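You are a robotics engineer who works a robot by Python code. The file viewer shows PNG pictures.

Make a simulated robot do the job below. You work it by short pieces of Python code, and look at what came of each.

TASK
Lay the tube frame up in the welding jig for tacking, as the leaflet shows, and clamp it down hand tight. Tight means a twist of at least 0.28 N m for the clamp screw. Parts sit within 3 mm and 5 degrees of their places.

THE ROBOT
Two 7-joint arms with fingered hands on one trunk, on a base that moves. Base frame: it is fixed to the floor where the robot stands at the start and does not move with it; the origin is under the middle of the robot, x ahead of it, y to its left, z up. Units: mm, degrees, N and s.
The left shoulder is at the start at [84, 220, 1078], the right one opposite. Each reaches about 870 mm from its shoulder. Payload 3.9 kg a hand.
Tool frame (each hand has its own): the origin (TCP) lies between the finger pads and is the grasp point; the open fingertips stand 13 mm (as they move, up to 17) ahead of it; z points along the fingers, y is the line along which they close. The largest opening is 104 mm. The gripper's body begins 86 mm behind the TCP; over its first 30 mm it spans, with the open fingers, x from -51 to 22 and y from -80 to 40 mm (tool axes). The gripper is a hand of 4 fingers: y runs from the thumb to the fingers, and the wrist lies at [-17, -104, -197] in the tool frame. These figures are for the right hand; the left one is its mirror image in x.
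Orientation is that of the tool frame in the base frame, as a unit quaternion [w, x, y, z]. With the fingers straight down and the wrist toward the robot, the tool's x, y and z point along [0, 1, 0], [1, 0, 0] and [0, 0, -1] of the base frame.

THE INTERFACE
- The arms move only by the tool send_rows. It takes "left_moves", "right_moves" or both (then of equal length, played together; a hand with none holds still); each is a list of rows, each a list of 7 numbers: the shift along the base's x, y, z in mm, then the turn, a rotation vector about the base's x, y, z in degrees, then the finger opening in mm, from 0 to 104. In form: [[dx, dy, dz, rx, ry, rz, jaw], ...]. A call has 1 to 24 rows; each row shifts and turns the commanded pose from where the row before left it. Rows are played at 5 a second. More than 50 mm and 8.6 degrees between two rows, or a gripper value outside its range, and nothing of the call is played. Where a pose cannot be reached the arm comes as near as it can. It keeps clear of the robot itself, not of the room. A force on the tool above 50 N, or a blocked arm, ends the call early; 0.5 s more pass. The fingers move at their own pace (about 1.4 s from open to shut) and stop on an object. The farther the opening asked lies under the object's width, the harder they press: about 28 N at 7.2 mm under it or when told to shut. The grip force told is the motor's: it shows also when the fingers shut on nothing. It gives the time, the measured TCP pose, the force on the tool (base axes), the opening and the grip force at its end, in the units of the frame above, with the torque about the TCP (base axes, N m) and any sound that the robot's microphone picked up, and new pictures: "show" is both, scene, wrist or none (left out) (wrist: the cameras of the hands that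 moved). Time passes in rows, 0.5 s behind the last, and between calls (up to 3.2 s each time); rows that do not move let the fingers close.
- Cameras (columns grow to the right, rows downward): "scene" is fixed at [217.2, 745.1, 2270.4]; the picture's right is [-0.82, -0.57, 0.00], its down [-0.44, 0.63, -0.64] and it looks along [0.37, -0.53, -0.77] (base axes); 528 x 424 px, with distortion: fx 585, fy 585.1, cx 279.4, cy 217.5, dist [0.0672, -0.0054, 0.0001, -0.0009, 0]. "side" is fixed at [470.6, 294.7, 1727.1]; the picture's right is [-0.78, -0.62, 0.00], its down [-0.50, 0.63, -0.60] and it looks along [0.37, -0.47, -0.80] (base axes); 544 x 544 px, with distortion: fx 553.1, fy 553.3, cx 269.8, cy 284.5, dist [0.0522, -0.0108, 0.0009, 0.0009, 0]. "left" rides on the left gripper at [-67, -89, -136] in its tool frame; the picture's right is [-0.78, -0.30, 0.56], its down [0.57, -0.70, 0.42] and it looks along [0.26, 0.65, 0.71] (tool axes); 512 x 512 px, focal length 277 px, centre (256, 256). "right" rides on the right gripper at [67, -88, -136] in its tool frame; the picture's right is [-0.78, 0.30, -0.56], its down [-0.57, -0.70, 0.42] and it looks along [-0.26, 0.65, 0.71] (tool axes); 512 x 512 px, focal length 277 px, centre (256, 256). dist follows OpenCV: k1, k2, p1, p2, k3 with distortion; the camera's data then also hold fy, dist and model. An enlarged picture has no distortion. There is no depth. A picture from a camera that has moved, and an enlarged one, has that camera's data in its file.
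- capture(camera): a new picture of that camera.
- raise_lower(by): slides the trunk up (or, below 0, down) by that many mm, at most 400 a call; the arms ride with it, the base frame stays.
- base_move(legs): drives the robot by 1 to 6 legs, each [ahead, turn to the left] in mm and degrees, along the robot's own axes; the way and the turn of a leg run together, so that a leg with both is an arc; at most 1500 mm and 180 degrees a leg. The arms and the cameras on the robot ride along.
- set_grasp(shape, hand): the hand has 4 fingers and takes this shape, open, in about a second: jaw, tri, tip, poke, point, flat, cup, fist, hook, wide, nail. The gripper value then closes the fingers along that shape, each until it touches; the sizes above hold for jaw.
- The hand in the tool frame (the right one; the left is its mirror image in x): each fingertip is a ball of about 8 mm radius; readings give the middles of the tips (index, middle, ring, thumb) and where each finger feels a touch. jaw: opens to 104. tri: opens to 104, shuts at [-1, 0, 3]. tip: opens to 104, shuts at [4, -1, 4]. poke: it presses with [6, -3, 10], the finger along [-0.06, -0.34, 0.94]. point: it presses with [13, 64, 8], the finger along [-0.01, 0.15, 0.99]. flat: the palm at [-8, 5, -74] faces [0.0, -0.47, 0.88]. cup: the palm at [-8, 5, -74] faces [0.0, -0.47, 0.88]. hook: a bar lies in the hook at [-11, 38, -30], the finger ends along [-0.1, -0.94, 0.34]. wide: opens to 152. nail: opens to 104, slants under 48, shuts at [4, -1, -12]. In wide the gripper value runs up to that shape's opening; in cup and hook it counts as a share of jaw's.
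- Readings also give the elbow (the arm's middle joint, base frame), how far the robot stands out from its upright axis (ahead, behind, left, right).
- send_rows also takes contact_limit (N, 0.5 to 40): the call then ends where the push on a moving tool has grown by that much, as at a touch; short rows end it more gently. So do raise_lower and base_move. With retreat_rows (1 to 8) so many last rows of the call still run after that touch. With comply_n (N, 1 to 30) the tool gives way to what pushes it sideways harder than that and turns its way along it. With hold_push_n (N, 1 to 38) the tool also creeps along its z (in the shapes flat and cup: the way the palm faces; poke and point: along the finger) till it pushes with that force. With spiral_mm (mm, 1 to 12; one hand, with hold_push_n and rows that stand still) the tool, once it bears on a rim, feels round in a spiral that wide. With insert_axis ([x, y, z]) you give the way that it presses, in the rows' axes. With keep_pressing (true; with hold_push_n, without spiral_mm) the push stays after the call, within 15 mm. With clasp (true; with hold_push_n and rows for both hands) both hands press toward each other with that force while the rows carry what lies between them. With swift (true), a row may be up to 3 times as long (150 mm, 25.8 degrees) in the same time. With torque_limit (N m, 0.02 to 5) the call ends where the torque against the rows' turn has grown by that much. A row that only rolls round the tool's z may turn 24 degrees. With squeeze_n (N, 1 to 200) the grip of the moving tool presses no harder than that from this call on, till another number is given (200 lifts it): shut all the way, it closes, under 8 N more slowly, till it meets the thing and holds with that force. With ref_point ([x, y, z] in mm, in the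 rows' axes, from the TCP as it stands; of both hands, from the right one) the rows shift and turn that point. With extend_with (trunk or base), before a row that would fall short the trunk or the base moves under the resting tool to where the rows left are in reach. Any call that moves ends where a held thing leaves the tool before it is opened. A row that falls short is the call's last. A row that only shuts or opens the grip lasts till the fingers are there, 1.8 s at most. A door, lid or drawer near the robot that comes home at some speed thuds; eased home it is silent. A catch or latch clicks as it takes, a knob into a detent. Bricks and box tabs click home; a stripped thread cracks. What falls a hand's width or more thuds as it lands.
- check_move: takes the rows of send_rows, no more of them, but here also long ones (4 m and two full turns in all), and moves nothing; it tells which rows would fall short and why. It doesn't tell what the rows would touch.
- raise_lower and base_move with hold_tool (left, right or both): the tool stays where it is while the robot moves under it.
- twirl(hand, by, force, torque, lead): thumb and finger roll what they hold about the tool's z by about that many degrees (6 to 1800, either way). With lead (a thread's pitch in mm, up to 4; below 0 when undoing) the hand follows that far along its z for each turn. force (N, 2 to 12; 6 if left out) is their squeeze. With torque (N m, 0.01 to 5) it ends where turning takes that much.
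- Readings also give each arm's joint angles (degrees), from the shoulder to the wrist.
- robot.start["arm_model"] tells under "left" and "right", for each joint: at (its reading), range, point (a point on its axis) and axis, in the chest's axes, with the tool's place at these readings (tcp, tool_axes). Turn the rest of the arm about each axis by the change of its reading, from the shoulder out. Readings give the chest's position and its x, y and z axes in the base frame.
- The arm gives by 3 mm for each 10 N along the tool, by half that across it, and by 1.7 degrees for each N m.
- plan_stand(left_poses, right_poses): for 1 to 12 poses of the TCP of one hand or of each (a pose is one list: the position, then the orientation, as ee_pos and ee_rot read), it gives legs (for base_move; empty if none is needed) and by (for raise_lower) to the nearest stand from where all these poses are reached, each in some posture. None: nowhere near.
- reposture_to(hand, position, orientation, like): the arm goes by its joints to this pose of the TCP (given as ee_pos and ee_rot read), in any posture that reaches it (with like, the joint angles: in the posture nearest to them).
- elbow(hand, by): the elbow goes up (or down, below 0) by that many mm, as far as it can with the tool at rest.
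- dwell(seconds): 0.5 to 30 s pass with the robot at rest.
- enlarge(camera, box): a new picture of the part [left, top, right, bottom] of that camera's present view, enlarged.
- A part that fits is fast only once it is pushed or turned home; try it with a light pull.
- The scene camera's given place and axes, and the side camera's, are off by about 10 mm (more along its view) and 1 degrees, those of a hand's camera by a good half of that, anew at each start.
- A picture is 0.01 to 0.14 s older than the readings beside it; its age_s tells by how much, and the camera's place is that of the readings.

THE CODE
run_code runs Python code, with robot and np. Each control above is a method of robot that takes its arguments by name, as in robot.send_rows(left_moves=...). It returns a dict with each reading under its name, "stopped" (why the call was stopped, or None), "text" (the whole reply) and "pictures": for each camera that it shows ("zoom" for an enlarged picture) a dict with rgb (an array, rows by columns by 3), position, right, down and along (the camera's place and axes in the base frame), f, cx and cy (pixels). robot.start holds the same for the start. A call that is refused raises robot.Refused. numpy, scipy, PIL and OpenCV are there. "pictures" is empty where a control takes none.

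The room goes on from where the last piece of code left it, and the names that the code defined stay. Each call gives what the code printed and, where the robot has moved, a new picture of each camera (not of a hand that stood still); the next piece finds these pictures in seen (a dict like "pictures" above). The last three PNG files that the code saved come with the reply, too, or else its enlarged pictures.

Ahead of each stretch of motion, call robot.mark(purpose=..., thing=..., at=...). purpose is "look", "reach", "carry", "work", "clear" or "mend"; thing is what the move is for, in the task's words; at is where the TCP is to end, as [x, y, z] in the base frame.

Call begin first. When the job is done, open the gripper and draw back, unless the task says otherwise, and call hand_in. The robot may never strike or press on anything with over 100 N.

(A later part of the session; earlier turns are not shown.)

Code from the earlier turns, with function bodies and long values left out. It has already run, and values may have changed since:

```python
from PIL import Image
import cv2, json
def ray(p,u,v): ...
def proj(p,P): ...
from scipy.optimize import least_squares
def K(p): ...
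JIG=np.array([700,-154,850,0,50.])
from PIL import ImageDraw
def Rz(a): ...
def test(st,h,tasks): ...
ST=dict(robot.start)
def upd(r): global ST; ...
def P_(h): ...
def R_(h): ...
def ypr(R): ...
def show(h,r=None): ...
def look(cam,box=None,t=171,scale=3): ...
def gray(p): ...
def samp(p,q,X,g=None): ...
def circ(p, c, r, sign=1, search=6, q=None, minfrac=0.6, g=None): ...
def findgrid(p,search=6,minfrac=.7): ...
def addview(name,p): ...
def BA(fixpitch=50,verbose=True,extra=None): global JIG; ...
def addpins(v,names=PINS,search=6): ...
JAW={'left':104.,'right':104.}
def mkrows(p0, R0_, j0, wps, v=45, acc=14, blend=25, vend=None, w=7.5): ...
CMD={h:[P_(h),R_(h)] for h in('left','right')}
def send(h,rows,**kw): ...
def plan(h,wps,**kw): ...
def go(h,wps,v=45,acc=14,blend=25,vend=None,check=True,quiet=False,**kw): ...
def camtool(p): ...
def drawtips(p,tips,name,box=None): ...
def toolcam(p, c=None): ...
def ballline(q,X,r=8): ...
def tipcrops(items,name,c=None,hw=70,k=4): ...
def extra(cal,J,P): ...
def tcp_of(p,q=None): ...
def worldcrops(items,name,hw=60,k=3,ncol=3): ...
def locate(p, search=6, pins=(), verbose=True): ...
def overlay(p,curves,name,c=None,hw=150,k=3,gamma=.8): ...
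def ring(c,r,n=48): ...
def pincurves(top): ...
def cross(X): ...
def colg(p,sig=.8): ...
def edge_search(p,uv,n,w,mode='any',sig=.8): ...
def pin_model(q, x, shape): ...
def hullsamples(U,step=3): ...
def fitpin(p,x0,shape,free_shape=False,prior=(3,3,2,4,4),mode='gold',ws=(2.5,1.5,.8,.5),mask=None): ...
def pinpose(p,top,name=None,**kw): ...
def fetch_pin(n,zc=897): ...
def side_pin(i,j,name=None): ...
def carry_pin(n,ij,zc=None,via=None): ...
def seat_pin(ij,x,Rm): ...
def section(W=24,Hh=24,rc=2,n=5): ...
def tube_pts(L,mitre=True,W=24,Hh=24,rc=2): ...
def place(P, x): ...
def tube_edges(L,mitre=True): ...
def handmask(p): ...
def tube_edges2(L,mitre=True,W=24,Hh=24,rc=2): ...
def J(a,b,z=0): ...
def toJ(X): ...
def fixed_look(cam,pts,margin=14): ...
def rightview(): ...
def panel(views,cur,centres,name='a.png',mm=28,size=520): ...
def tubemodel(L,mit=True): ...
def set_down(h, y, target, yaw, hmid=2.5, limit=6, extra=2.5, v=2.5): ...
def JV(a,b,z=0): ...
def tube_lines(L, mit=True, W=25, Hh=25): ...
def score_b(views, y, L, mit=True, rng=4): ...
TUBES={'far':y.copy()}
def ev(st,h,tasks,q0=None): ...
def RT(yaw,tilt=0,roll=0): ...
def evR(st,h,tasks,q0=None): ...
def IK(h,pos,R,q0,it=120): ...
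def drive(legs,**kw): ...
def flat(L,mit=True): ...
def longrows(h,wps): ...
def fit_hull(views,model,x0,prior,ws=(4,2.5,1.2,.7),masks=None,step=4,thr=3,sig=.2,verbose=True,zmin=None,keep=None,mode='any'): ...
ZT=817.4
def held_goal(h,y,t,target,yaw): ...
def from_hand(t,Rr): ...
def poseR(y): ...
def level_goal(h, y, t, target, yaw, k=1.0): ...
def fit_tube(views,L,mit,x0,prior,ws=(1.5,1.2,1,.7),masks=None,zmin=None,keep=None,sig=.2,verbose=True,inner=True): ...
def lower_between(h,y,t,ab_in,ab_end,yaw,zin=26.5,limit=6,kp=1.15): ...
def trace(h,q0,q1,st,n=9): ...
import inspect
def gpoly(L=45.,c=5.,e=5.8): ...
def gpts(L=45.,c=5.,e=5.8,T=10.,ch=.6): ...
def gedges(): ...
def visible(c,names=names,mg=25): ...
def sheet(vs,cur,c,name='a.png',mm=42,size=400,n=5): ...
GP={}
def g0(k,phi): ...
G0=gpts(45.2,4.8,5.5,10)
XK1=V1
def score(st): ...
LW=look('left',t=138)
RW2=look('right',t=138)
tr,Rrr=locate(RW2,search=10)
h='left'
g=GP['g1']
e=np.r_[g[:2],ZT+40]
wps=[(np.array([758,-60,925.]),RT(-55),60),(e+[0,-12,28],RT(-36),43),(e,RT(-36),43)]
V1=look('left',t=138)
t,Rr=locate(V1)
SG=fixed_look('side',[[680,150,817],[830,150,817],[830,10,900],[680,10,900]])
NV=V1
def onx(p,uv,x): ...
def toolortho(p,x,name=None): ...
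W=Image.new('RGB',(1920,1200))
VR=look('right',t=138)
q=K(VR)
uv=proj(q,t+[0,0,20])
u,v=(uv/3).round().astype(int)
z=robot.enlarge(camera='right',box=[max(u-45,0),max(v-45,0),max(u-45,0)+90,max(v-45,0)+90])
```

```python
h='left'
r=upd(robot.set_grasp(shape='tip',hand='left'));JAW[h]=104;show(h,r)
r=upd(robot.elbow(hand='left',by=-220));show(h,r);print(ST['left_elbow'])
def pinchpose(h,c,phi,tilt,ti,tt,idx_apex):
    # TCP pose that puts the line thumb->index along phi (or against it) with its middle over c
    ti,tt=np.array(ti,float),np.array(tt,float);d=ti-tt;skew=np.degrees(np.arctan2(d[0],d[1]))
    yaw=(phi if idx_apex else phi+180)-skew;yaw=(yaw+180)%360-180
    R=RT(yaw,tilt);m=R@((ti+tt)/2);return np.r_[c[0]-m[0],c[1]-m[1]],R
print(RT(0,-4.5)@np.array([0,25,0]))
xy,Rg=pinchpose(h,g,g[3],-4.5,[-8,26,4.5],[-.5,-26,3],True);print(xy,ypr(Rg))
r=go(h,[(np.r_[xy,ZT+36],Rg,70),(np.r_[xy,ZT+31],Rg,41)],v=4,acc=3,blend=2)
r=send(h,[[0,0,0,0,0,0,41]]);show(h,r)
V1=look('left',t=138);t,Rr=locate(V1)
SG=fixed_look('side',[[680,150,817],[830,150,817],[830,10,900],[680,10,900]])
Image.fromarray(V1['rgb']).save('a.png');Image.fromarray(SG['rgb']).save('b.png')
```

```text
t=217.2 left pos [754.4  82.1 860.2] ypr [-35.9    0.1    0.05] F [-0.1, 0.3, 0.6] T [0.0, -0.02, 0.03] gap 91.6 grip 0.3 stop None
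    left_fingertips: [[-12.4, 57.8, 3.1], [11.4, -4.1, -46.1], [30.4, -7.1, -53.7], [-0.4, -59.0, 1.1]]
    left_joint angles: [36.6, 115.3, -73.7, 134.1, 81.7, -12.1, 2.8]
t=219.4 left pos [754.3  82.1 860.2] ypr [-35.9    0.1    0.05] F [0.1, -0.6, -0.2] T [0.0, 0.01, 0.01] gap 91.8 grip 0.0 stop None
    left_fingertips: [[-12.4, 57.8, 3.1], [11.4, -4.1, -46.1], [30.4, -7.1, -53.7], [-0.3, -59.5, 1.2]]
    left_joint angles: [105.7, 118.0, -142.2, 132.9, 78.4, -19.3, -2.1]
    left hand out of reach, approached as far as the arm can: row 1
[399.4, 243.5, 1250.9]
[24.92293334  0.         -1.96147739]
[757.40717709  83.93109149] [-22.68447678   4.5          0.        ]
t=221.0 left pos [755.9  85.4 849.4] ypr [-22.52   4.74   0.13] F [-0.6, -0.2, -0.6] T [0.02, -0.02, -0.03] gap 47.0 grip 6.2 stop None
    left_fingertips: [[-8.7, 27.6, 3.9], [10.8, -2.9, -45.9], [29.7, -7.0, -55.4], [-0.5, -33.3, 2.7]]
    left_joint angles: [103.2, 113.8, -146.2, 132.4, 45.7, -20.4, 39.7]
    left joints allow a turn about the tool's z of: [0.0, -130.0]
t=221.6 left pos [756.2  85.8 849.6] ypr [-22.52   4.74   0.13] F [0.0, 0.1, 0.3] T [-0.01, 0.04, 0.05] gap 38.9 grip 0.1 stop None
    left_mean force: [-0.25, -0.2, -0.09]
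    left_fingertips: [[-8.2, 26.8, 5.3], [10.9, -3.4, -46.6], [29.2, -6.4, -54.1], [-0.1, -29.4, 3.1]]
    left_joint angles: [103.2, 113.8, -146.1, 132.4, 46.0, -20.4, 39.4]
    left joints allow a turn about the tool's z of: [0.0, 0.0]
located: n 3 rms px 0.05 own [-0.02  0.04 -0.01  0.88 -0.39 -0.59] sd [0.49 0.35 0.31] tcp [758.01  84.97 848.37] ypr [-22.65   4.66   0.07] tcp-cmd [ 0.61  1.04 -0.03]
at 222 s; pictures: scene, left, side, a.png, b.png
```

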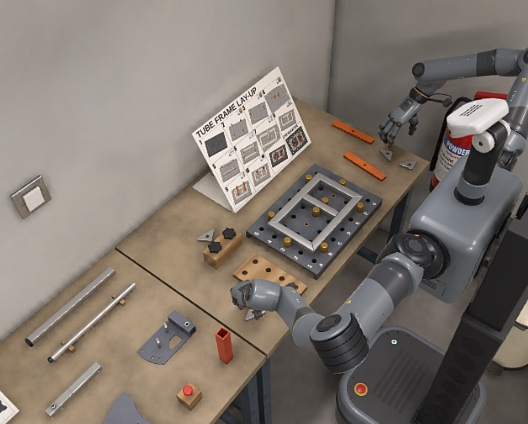

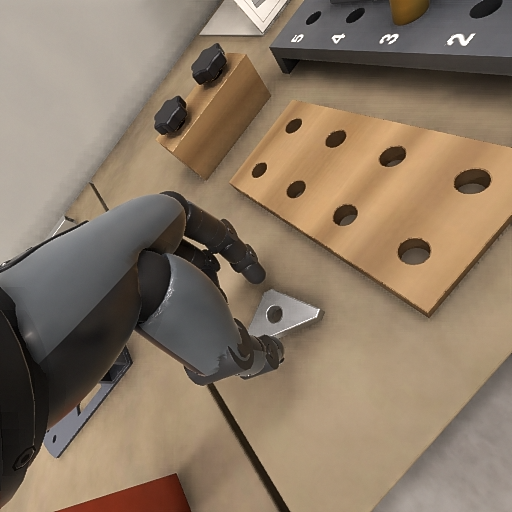

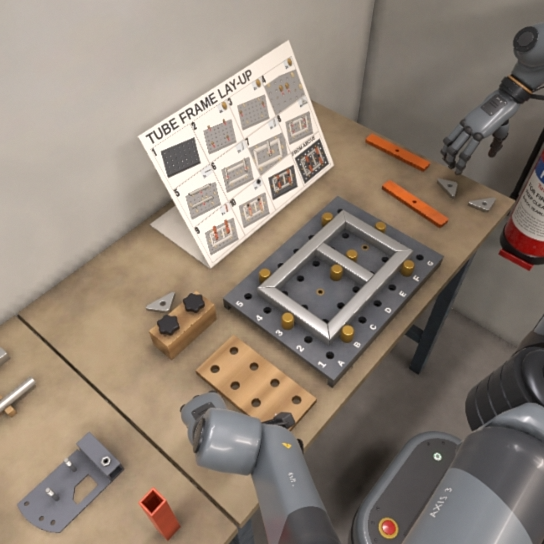

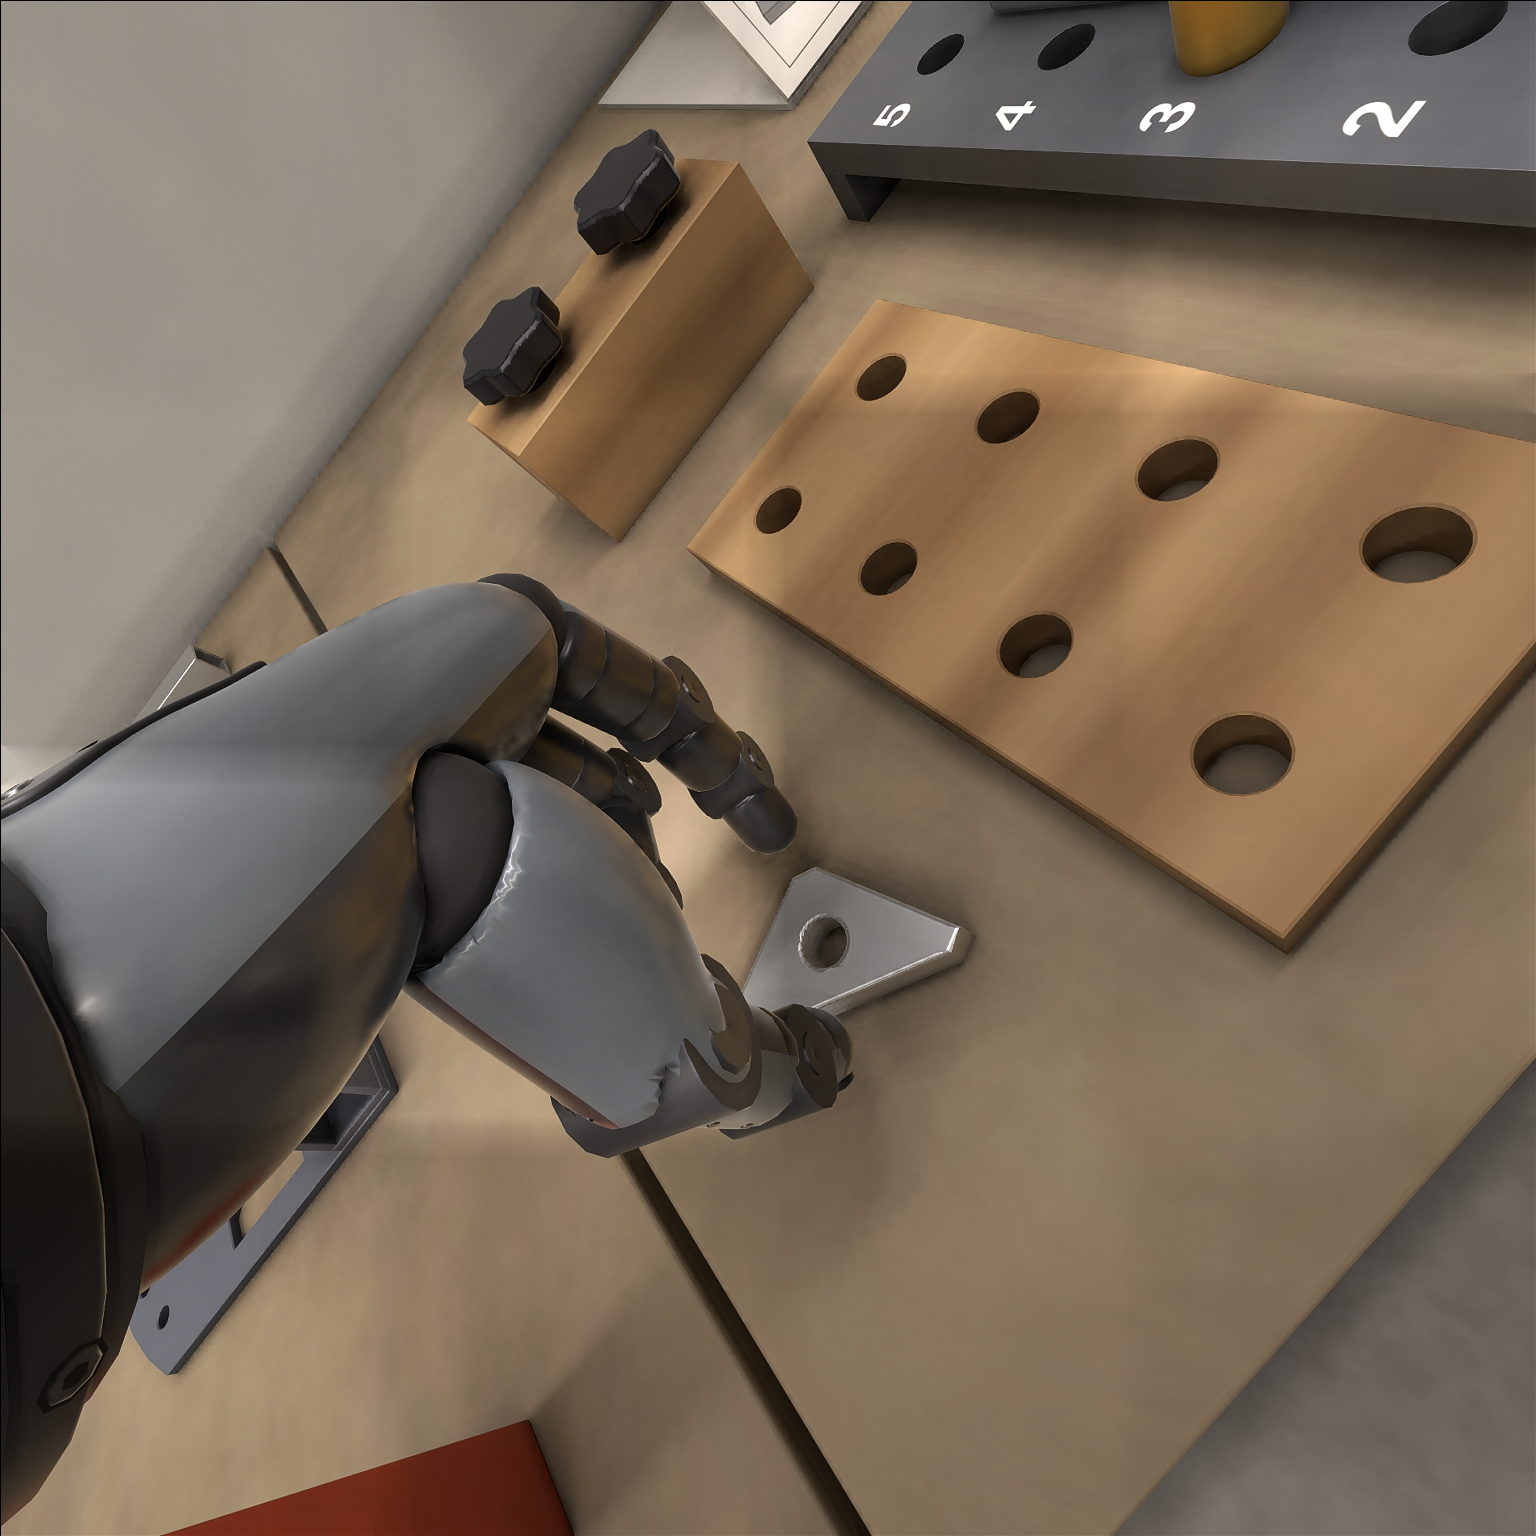

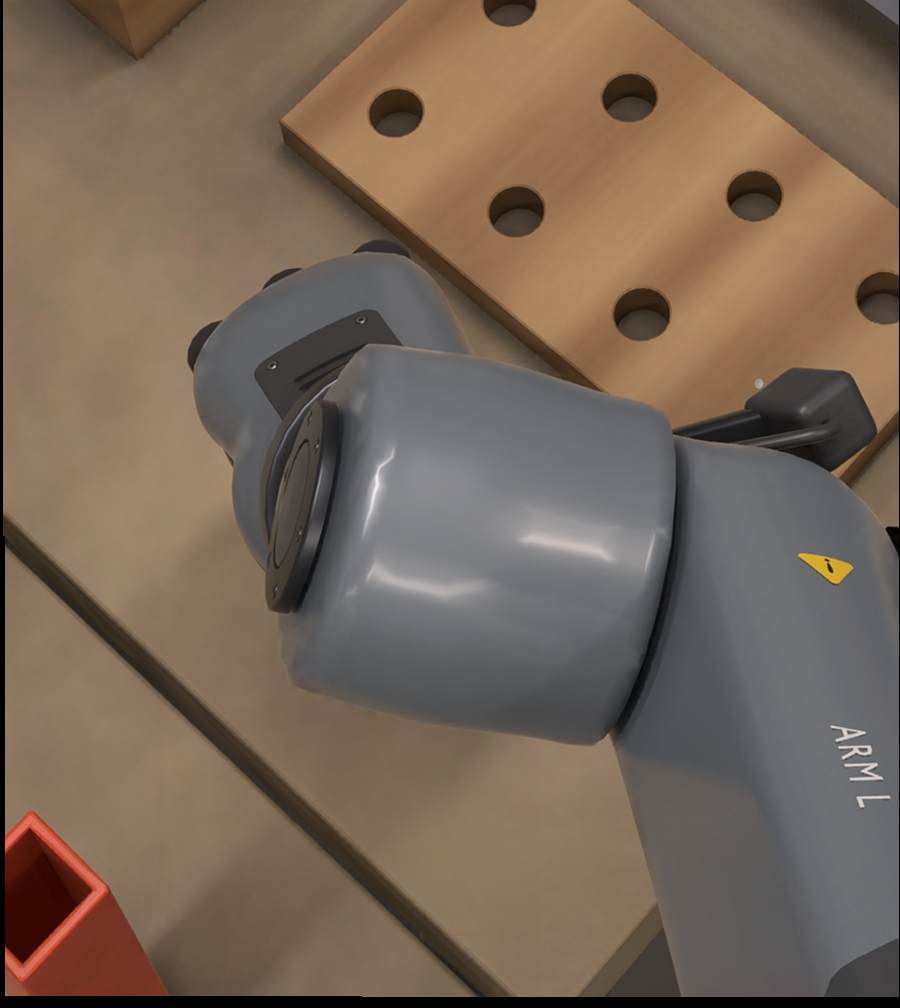

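```python
TV=V1
CMD[h][0]=t.copy()
p0=np.r_[xy,ZT+15]
def chk(h,wps,**kw):
    c=robot.check_move(**{h+'_moves':longrows(h,wps)});print(c['text'][:900]);return c
Rfl=RT(50,-4.5)
c=chk(h,[(p0,Rg),(p0+[0,0,40],Rg),(np.array([790,-60,920.]),RT(0,-4.5)),(J(125,75,60),Rfl),(J(125,75,15),Rfl),(J(148,52,15),Rfl)])
print(c.keys())
c=chk(h,[(p0,Rg),(p0+[0,0,40],Rg),(np.array([790,-60,920.]),RT(-20,-4.5)),(J(120,235,60),RT(-20,-4.5)),(J(120,235,15),RT(-20,-4.5))])
st=(309.7,-250.1,-3.3,106)
evR(st,'left',[('here',t,Rr)],q0=ST['left_joint angles']);evR(st,'left',[('here',t,Rr),('FL',J(125,75,15),Rfl)])
evR(st,'left',[('FL',J(125,75,15),Rfl)],q0=ST['left_joint angles'])
print(ST['left_elbow'])
```

```text
every row is in reach
left fingertips at the last pose, as now bent (base frame): [[864.0, -196.0, 859.0], [832.0, -204.0, 912.0], [816.0, -193.0, 920.0], [822.0, -233.0, 865.0]]
dict_keys(['stopped', 'text', 'every row is in reach', 'left fingertips at the last pose, as now bent (base frame)', 'pictures'])
every row is in reach
left fingertips at the last pose, as now bent (base frame): [[824.0, -409.0, 859.0], [806.0, -381.0, 912.0], [810.0, -362.0, 920.0], [775.0, -382.0, 865.0]]
here left e 0 m 11 [ 49 112 -91 133  46 -18  44] elbow [ 427.  244. 1267.] wrist(chest) [ 351.  405. -124.]
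here left e 0 m 13 [-21  53   7 131  52 -67   3] elbow [ 340.  202. 1011.] wrist(chest) [ 351.  405. -124.]
FL left e 0 m 20 [ 83  40 -96 114  62 -95 148] elbow [ 693.   38. 1185.] wrist(chest) [ 441.  -14. -108.]
FL left e 0 m 22 [ 86  40 -98 114  64 -93 149] elbow [ 694.   33. 1197.] wrist(chest) [ 441.  -14. -108.]
[417.7, 240.7, 1258.6]
at 222 s; pictures: scene, side
```

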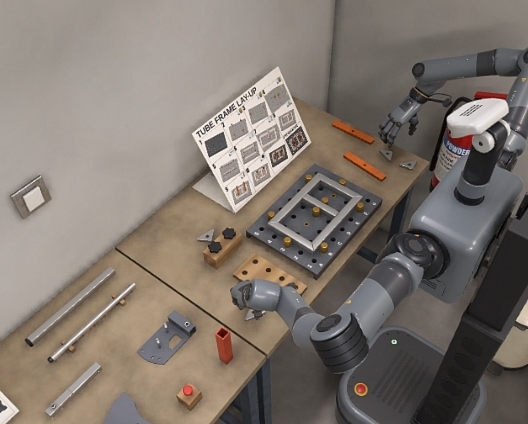

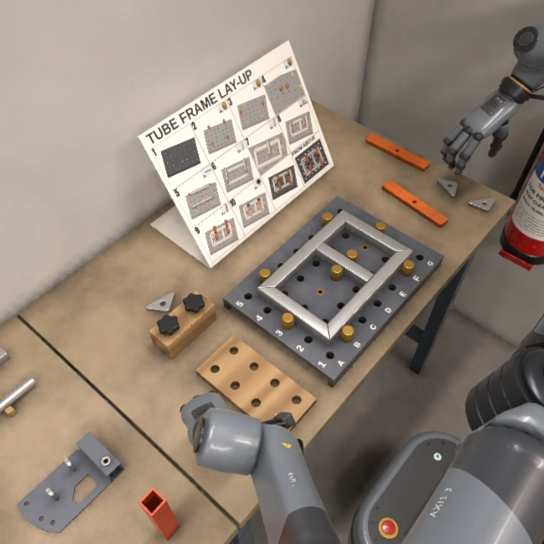

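```python
def ballcurve(p,c,r=8):
    q=K(p);d=c-q['position'];d/=np.linalg.norm(d);e1=np.cross(d,[0,0,1.]);e1/=np.linalg.norm(e1);e2=np.cross(d,e1);a=np.linspace(0,6.283,40)[:,None]
    return c+r*(np.cos(a)*e1+np.sin(a)*e2)
def tips(h): return np.array(ST[h+'_fingertips'],float)
gg=fit_hull([TV],lambda x:place(G0,x),g,[2,2,.3,2],ws=(1.5,1,.7),step=2)
tw=tips('left')@Rr.T+t;print(tw)
overlay(TV,[place(gedges(),gg),ballcurve(TV,tw[0]),ballcurve(TV,tw[3])],'a.png',c=gg[:3]+[0,0,15],hw=230,k=2.2,gamma=.6)
Lg=(tw-gg[:3])@Rz(gg[3]);print('tips in gusset frame',Lg[[0,3]].round(1))
```

```text
fit [756.13  79.77 817.48 -32.87] sd [0.18 0.1  0.27 0.28] inl [(161, 187)]
[[779.11181251  67.28526882 840.89933446]
 [762.55535277  94.82337292 895.10262276]
 [767.40375991 112.61984874 902.84332018]
 [730.70205767  96.2614688  847.66435264]]
tips in gusset frame [[ 26.1   2.   23.4]
 [-30.3   0.   30.2]]
at 222 s; pictures: a.png
```

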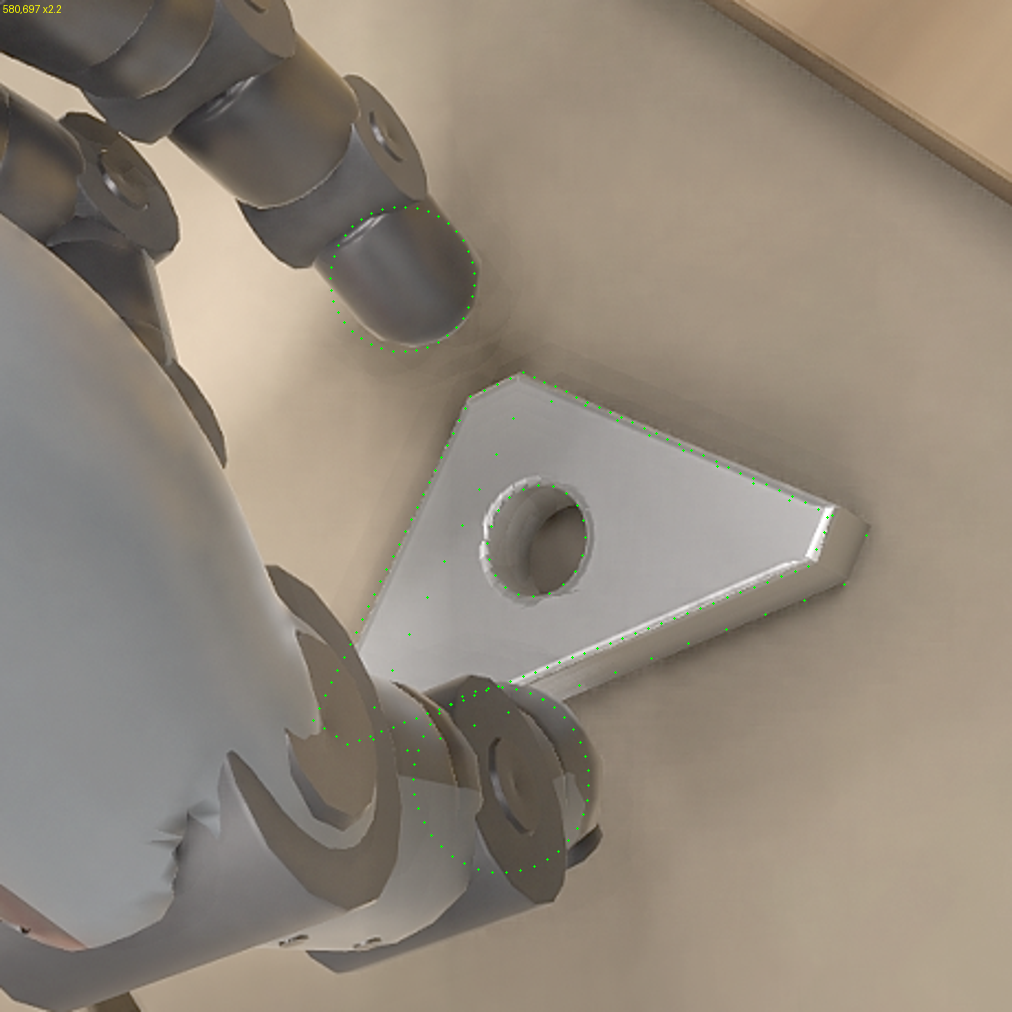

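```python
g=GP['g1']
xy,Rg=pinchpose(h,g,g[3],-1.5,[-7.8,23,4.5],[-.5,-25,2.8],True);print(xy,ypr(Rg))
CMD[h]=[t.copy(),Rr.copy()]
r=go(h,[(np.r_[xy,ZT+24],Rg),(np.r_[xy,ZT+10],)],v=3,acc=3,blend=2,contact_limit=2.5)
r=upd(robot.dwell(seconds=.5));show(h,r)
V1=look('left',t=138);t,Rr=locate(V1);print('tcp height',t[2]-ZT)
tw=tips('left')@Rr.T+t;print('tips in gusset frame',((tw-g[:3])@Rz(g[3]))[[0,3]].round(1))
overlay(V1,[place(gedges(),g),ballcurve(V1,tw[0]),ballcurve(V1,tw[3])],'a.png',c=g[:3]+[0,0,15],hw=230,k=2.2,gamma=.6)
```

```text
[758.08137858  83.54988526] [-22.24422385   1.5          0.        ]
t=223.6 left pos [755.4  84.1 834.7] ypr [-22.02   1.56  -0.06] F [0.6, 0.3, -0.1] T [-0.05, -0.02, 0.01] gap 39.7 grip 0.0 stop stopped in row 8 (left hand): the force on the tool changed by as much as was asked; the commanded pose now lies on the row's line, as far along as the tool got
    left_fingertips: [[-8.9, 28.0, 4.8], [10.9, -3.4, -46.6], [29.2, -6.4, -54.1], [-0.1, -29.4, 3.1]]
    left_touch: [[-14.8, 29.2, 13.1], -, -, -]
    left_joint angles: [97.5, 111.4, -147.5, 128.2, 20.3, -11.9, 63.0]
    left joints allow a turn about the tool's z of: [0.0, -120.0]
    stopped in row 8 (left hand): the force on the tool changed by as much as was asked; the commanded pose now lies on the row's line, as far along as the tool got
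t=224.1 left pos [755.5  84.  834.7] ypr [-22.02   1.56  -0.06] F [-0.9, -0.5, 1.0] T [-0.05, 0.0, 0.01] gap 40.2 grip 0.0 stop None
    left_mean force: [-0.22, 0.07, 0.51]
    left_fingertips: [[-9.7, 27.8, 4.7], [10.9, -3.4, -46.6], [29.2, -6.4, -54.1], [0.1, -29.9, 2.9]]
    left_touch: [[-14.3, 28.6, 13.5], -, -, -]
    left_joint angles: [97.5, 111.4, -147.5, 128.2, 20.4, -12.0, 63.0]
located: n 2 rms px 0.15 own [-0.02  0.03  0.01  1.68  0.64 -0.61] sd [0.53 0.73 0.76] tcp [758.47  83.24 832.55] ypr [-22.05   1.49   0.  ] tcp-cmd [ 3.07 -0.86 -2.15]
tcp height 15.147807554134374
tips in gusset frame [[ 29.8  -1.1   9.9]
 [-28.7  -0.3  13.2]]
at 224 s; pictures: scene, left, side, a.png
```

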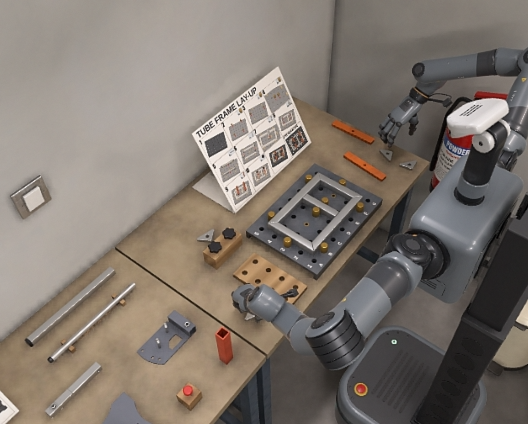

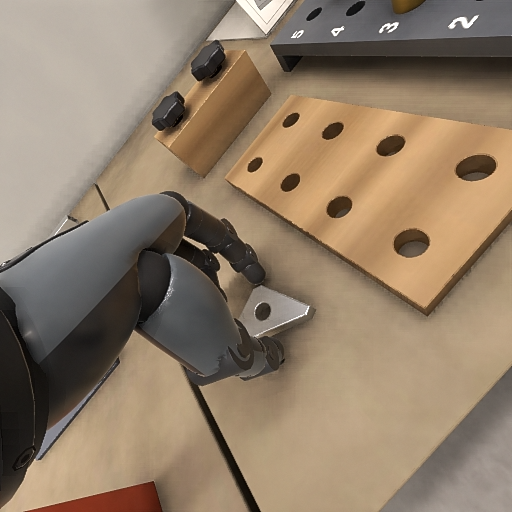

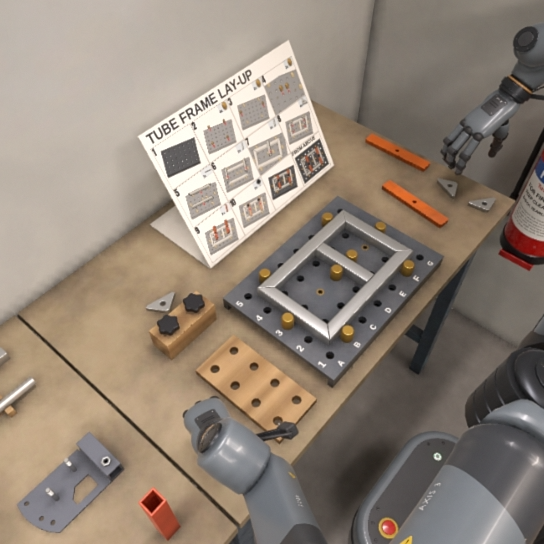

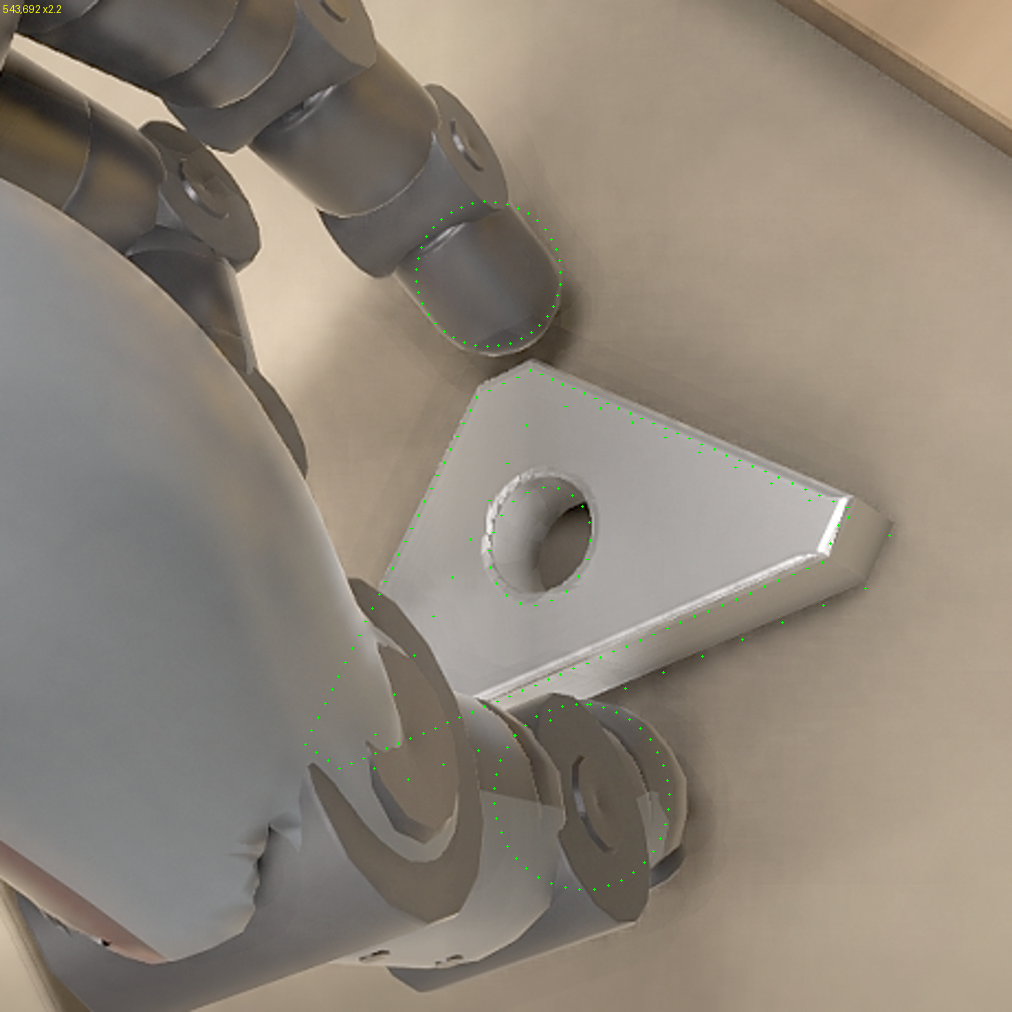

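```python
r=send(h,[[0,0,0,0,0,0,0]],squeeze_n=8);show(h,r)
V1=look('left',t=138);t,Rr=locate(V1);print('tcp height',t[2]-ZT)
tw=tips('left')@Rr.T+t;print('tips in gusset frame',((tw-g[:3])@Rz(g[3]))[[0,3]].round(1))
overlay(V1,[place(gedges(),g),ballcurve(V1,tw[0]),ballcurve(V1,tw[3])],'a.png',c=g[:3]+[0,0,15],hw=230,k=2.2,gamma=.6)
```

```text
t=225.2 left pos [755.4  84.2 834.2] ypr [-22.02   1.65   0.01] F [-0.2, -0.6, 0.1] T [0.01, 0.01, 0.03] gap 32.2 grip 7.8 stop None
    left_mean force: [-0.05, -0.17, 0.02]
    left_fingertips: [[-8.8, 21.7, 4.4], [11.0, -3.3, -48.0], [29.9, -7.2, -55.9], [-0.3, -22.5, 1.9]]
    left_touch: [[-7.6, 16.2, 3.7], -, -, [-0.6, -15.8, 4.3]]
    left_joint angles: [97.5, 111.3, -147.5, 128.2, 20.3, -12.0, 63.0]
    left joints allow a turn about the tool's z of: [0.0, -120.0]
located: n 2 rms px 0.15 own [-0.02  0.03  0.01  1.68  0.61 -0.7 ] sd [0.53 0.73 0.77] tcp [758.27  83.51 832.13] ypr [-22.04   1.55   0.  ] tcp-cmd [ 2.87 -0.59 -2.57]
tcp height 14.731398167538032
tips in gusset frame [[ 23.3  -1.    9.9]
 [-21.6   0.6  13.6]]
at 225 s; pictures: scene, left, side, a.png
```

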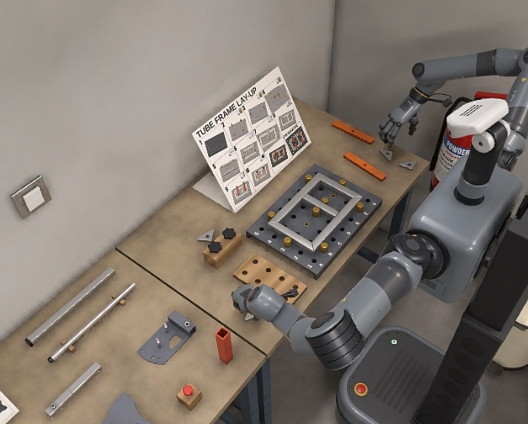

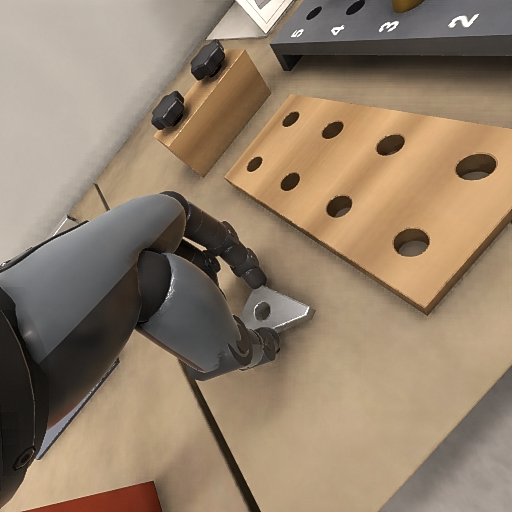

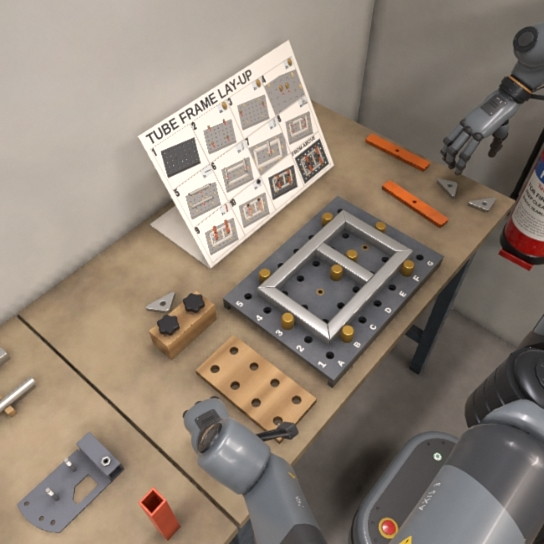

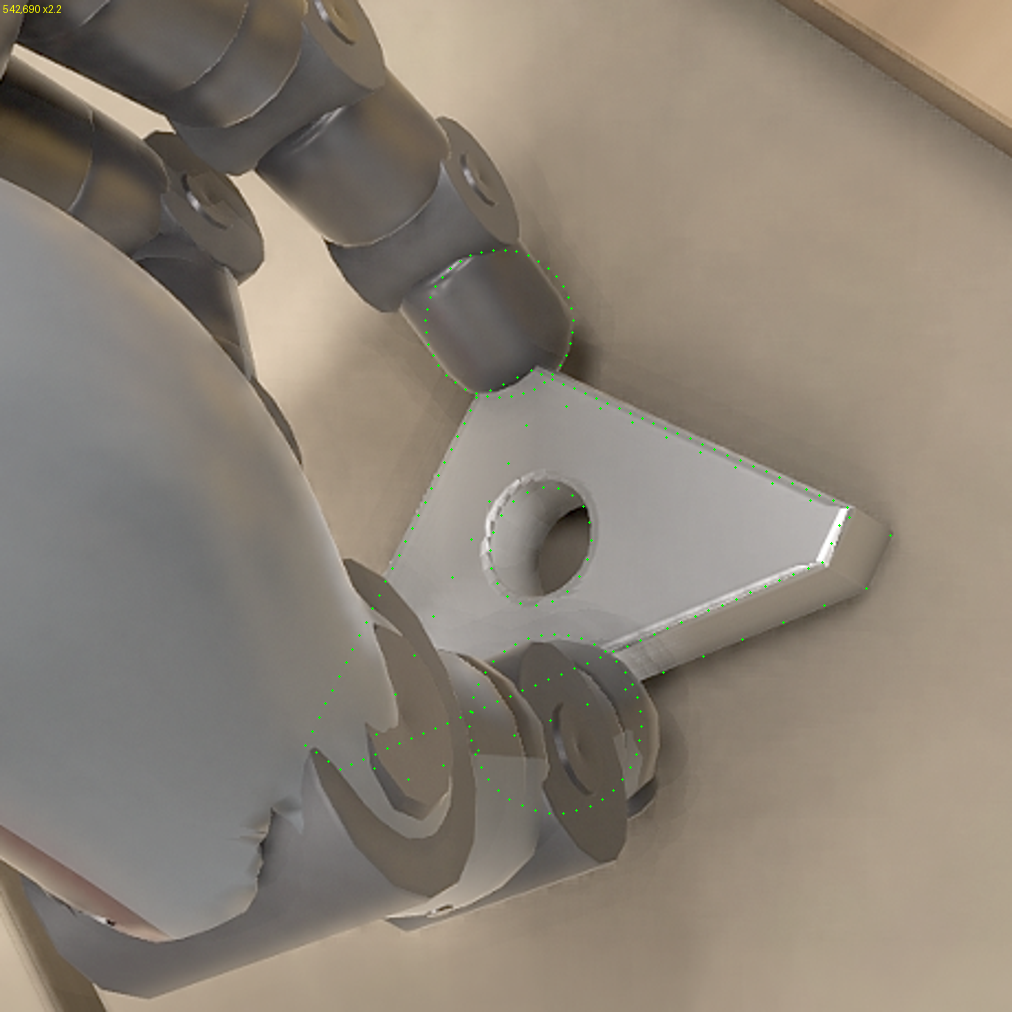

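```python
GA=V1;tA,RA=t.copy(),Rr.copy()
def gfit(views,x0,prior=(2,2,1.5,3,3,5),ws=(2,1.2,.7),**kw):
    x=fit_hull(views,lambda x:place(G0,x),x0,list(prior),ws=ws,step=2,verbose=True,**kw)
    return x
robot.mark(purpose='carry',thing='gusset 1',at=[float(v) for v in J(125,75,14).round()])
CMD[h]=[t.copy(),Rr.copy()]
r=send(h,[[0,0,5,0,0,0,0],[0,0,8,0,0,0,0],[0,0,8,0,0,0,0]]);show(h,r)
V1=look('left',t=138);t,Rr=locate(V1)
tube_t=RA.T@(g[:3]-tA);tube_R=RA.T@Rz(g[3])
y0=from_hand(t,Rr)
tw=tips('left')@Rr.T+t
overlay(V1,[place(gedges(),y0),ballcurve(V1,tw[0]),ballcurve(V1,tw[3])],'a.png',c=y0[:3]+[0,0,15],hw=230,k=2.2,gamma=.6)
```

```text
t=226.3 left pos [756.5  83.9 854.5] ypr [-22.02   1.56  -0.06] F [-0.6, -0.6, -1.3] T [-0.04, 0.01, 0.01] gap 23.6 grip 8.1 stop None
    left_fingertips: [[-7.5, 15.8, 2.8], [11.1, -2.1, -57.2], [29.7, -4.9, -63.6], [0.3, -17.8, 1.8]]
    left_touch: [[-6.8, 11.3, 5.2], -, -, [-2.5, -20.1, 11.9]]
    left_joint angles: [97.2, 115.7, -141.8, 132.9, 38.7, -17.1, 45.0]
    left joints allow a turn about the tool's z of: [0.0, -120.0]
located: n 3 rms px 0.02 own [ 0.01 -0.   -0.   -0.05 -0.31 -0.22] sd [0.49 0.36 0.31] tcp [758.63  83.7  852.97] ypr [-22.07   1.55  -0.12] tcp-cmd [ 0.36  0.19 -0.16]
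at 226 s; pictures: scene, left, side, a.png
```

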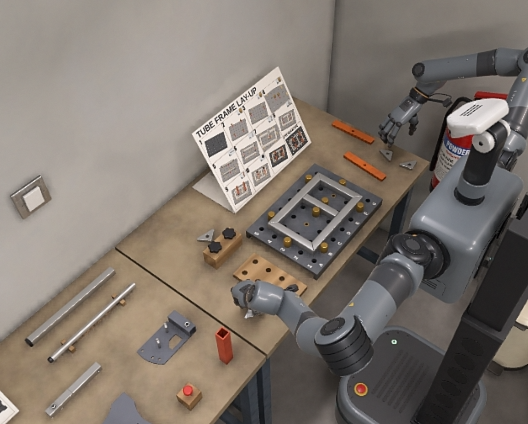

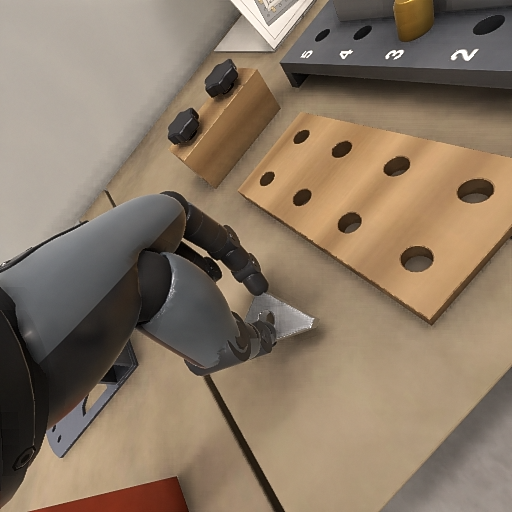

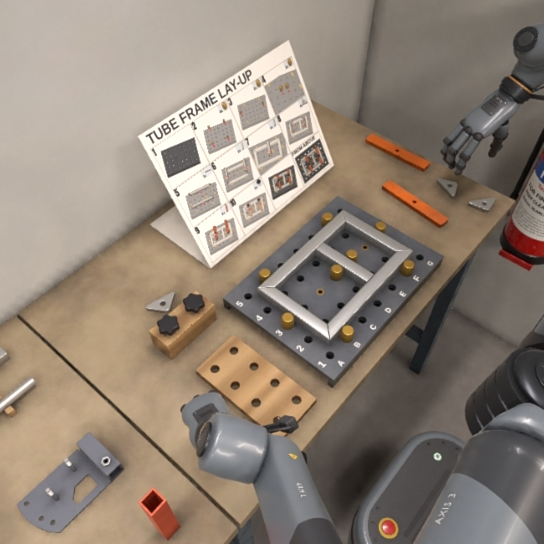

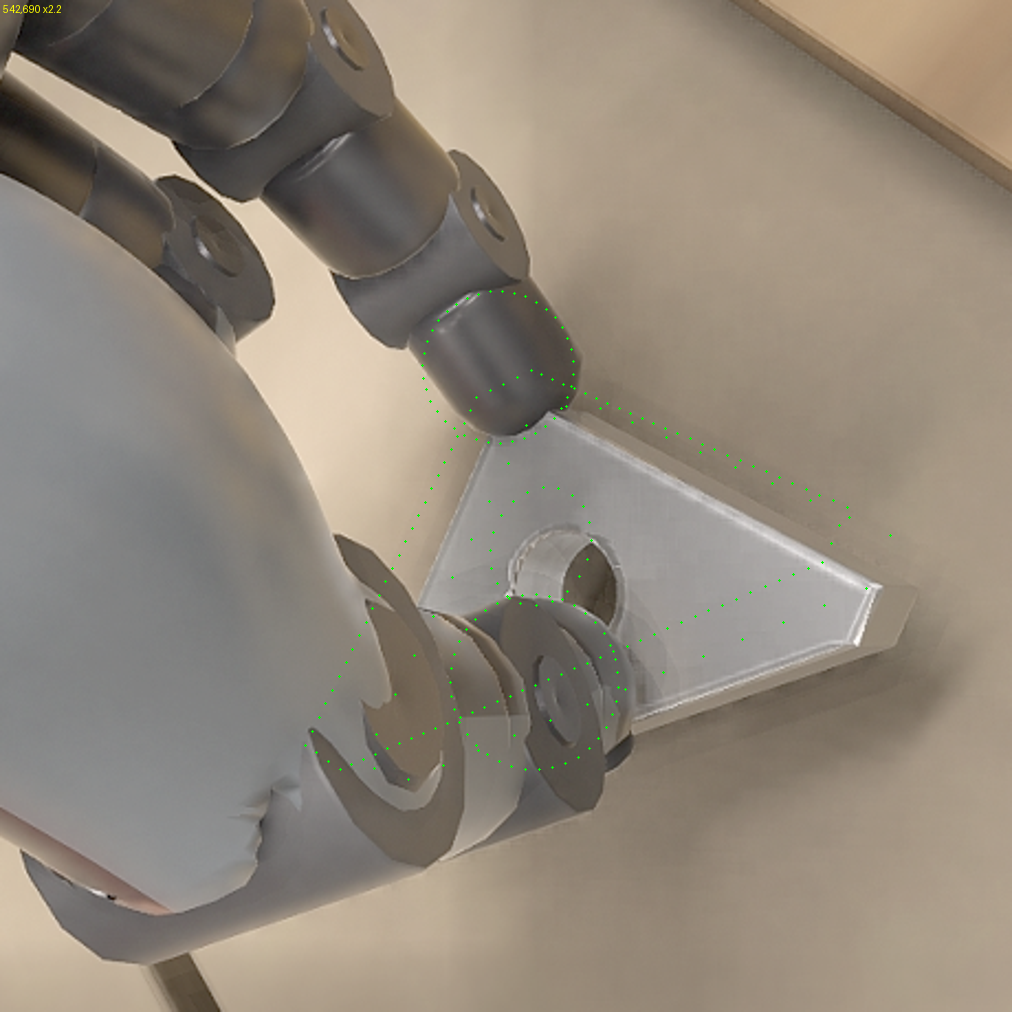

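```python
GB=V1
def gfit2(views,x0,prior,ws=(2,1.2,.7),masks=None,verbose=True,sig=.2,keep=None):
    # top outline and hole rim, plus the lower outline where it is the silhouette
    x0=np.array(x0,float);x=x0.copy();prior=np.array(prior,float);qs=[K(p) for p in views]
    P=gpoly(45.2,4.8,5.5);segs=[]
    for i in range(6):
        A,B=P[i],P[(i+1)%6];d=(B-A)/np.linalg.norm(B-A);n=np.array([d[1],-d[0]]);n*=np.sign(n@((A+B)/2-P.mean(0)))
        m=max(2,int(np.linalg.norm(B-A)/1.2));s=(np.arange(m)+.5)/m;segs.append((A+(B-A)*s[:,None],d,n))
    for w in ws:
        D=[];R=poseR(x)
        for i,(p,q) in enumerate(zip(views,qs)):
            Xl=[];Tl=[];cl=(q['position']-x[:3])@R
            for S,d,n in segs:
                front=(cl[:2]-S.mean(0))@n>0
                if front: Xl+=[np.c_[S-.55*n,np.full(len(S),9.6)],np.c_[S-.2*n,np.full(len(S),.3)][::2]];Tl+=[np.tile(np.r_[d,0],(len(S),1)),np.tile(np.r_[d,0],(len(S[::2]),1))]
                else: Xl.append(np.c_[S-.15*n,np.full(len(S),9.6)]);Tl.append(np.tile(np.r_[d,0],(len(S),1)))
            Xl=np.concatenate(Xl);Tl=np.concatenate(Tl);X=place(Xl,x);uv=proj(q,X);t_=proj(q,place(Xl+.5*Tl,x))-uv;t_/=np.linalg.norm(t_,axis=1)[:,None];n=np.c_[t_[:,1],-t_[:,0]]
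            pxmm=q['f']/((X-q['position'])@q['along']);Hh,Ww=p['rgb'].shape[:2];ok=(uv[:,0]>8)&(uv[:,1]>8)&(uv[:,0]<Ww-8)&(uv[:,1]<Hh-8)
            mk=(handmask(p) if 'tcp' in p else None) if masks is None else masks[i]
            if mk is not None: ok&=mk(uv)
            if keep is not None: ok&=keep(X,q)
            if ok.sum()<5: continue
            ii=np.where(ok)[0];o,m=edge_search(p,uv[ii],n[ii],max(2.5,w*np.median(pxmm[ii])));o=o[m>2];ii=ii[m>2]
            D.append((q,uv[ii]+n[ii]*o[:,None],n[ii],pxmm[ii],Xl[ii]))
        g_=lambda y:[((proj(q,place(Xl,y))-E)*N).sum(1)/s/sig for q,E,N,s,Xl in D];sc=max(1.5,w*1.5)
        def f(d):
            a=np.concatenate(g_(x0+d));return np.r_[np.sign(a)*sc*np.sqrt(np.log1p((a/sc)**2))*.4,d/prior]
        s=least_squares(f,x-x0+1e-3);x=x0+s.x
    sd=np.sqrt(np.diag(np.linalg.inv(s.jac.T@s.jac)))
    if verbose: print('gusset',x.round(2),'J',toJ(x).round(2),'phi-jig',round(x[3]-JIG[3],1),'sd',sd.round(2),'inl',[(int((np.abs(a)<2.5).sum()),len(a)) for a in g_(x)])
    return x
# corner points read off the overlay (top: apex right, tip right a, tip right b; hole centre; bottom tip corners)
obs=np.array([[549,411],[880,586],[858,645],[567,585],[920,588],[897,645],[490,441]])/2.2+[542,690]-.5
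P=gpoly(45.2,4.8,5.5);print(P.round(1))
Xl=np.array([[*P[5],9.7],[*P[4],9.7],[*P[3],9.7],[-2.7,0,10],[*P[4],.3],[*P[3],.3],[*P[0],9.7]])
q=K(GB);s=least_squares(lambda x:((proj(q,place(Xl,x))-obs)*np.array([1,1,1,.4,.7,.7,.3])[:,None]).ravel(),y0);print(s.x.round(1),s.fun.round(1))
y=gfit2([GB],s.x,[1,1,1,2,3,3],ws=(1,.7))
tw=tips('left')@Rr.T+t
tc=np.array([ST['left_touch'][0],ST['left_touch'][3]])@Rr.T+t
print('contacts in gusset frame',((tc-y[:3])@poseR(y)).round(1),'tips',((tw[[0,3]]-y[:3])@poseR(y)).round(1))
print('lowest corner over bench',(place(G0,y)[:,2].min()-ZT).round(1))
overlay(GB,[place(gedges(),y)],'a.png',c=y0[:3]+[0,0,15],hw=230,k=2.2,gamma=.6)
```

```text
[[ 16.3   3.4]
 [-12.3  32. ]
 [-16.2  28.1]
 [-16.2 -28.1]
 [-12.3 -32. ]
 [ 16.3  -3.4]]
[753.1  81.1 834.8 -34.  -11.1  -4. ] [-0.3 -0.4  0.3  0.7 -0.4 -1.   0.3  2.4 -0.1  0.7  0.  -0.6  1.  -1. ]
gusset [752.71  80.73 835.7  -34.44 -12.29  -1.29] J [  41.18 -234.07  -13.69] phi-jig -31.1 sd [0.52 0.18 0.71 0.37 1.04 1.07] inl [(80, 84)]
contacts in gusset frame [[ 17.7   1.4   8.2]
 [-14.6  -1.2   9.2]] tips [[ 22.7   1.6   9.5]
 [-10.6   1.9  18.7]]
lowest corner over bench 14.3
at 226 s; pictures: a.png
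```

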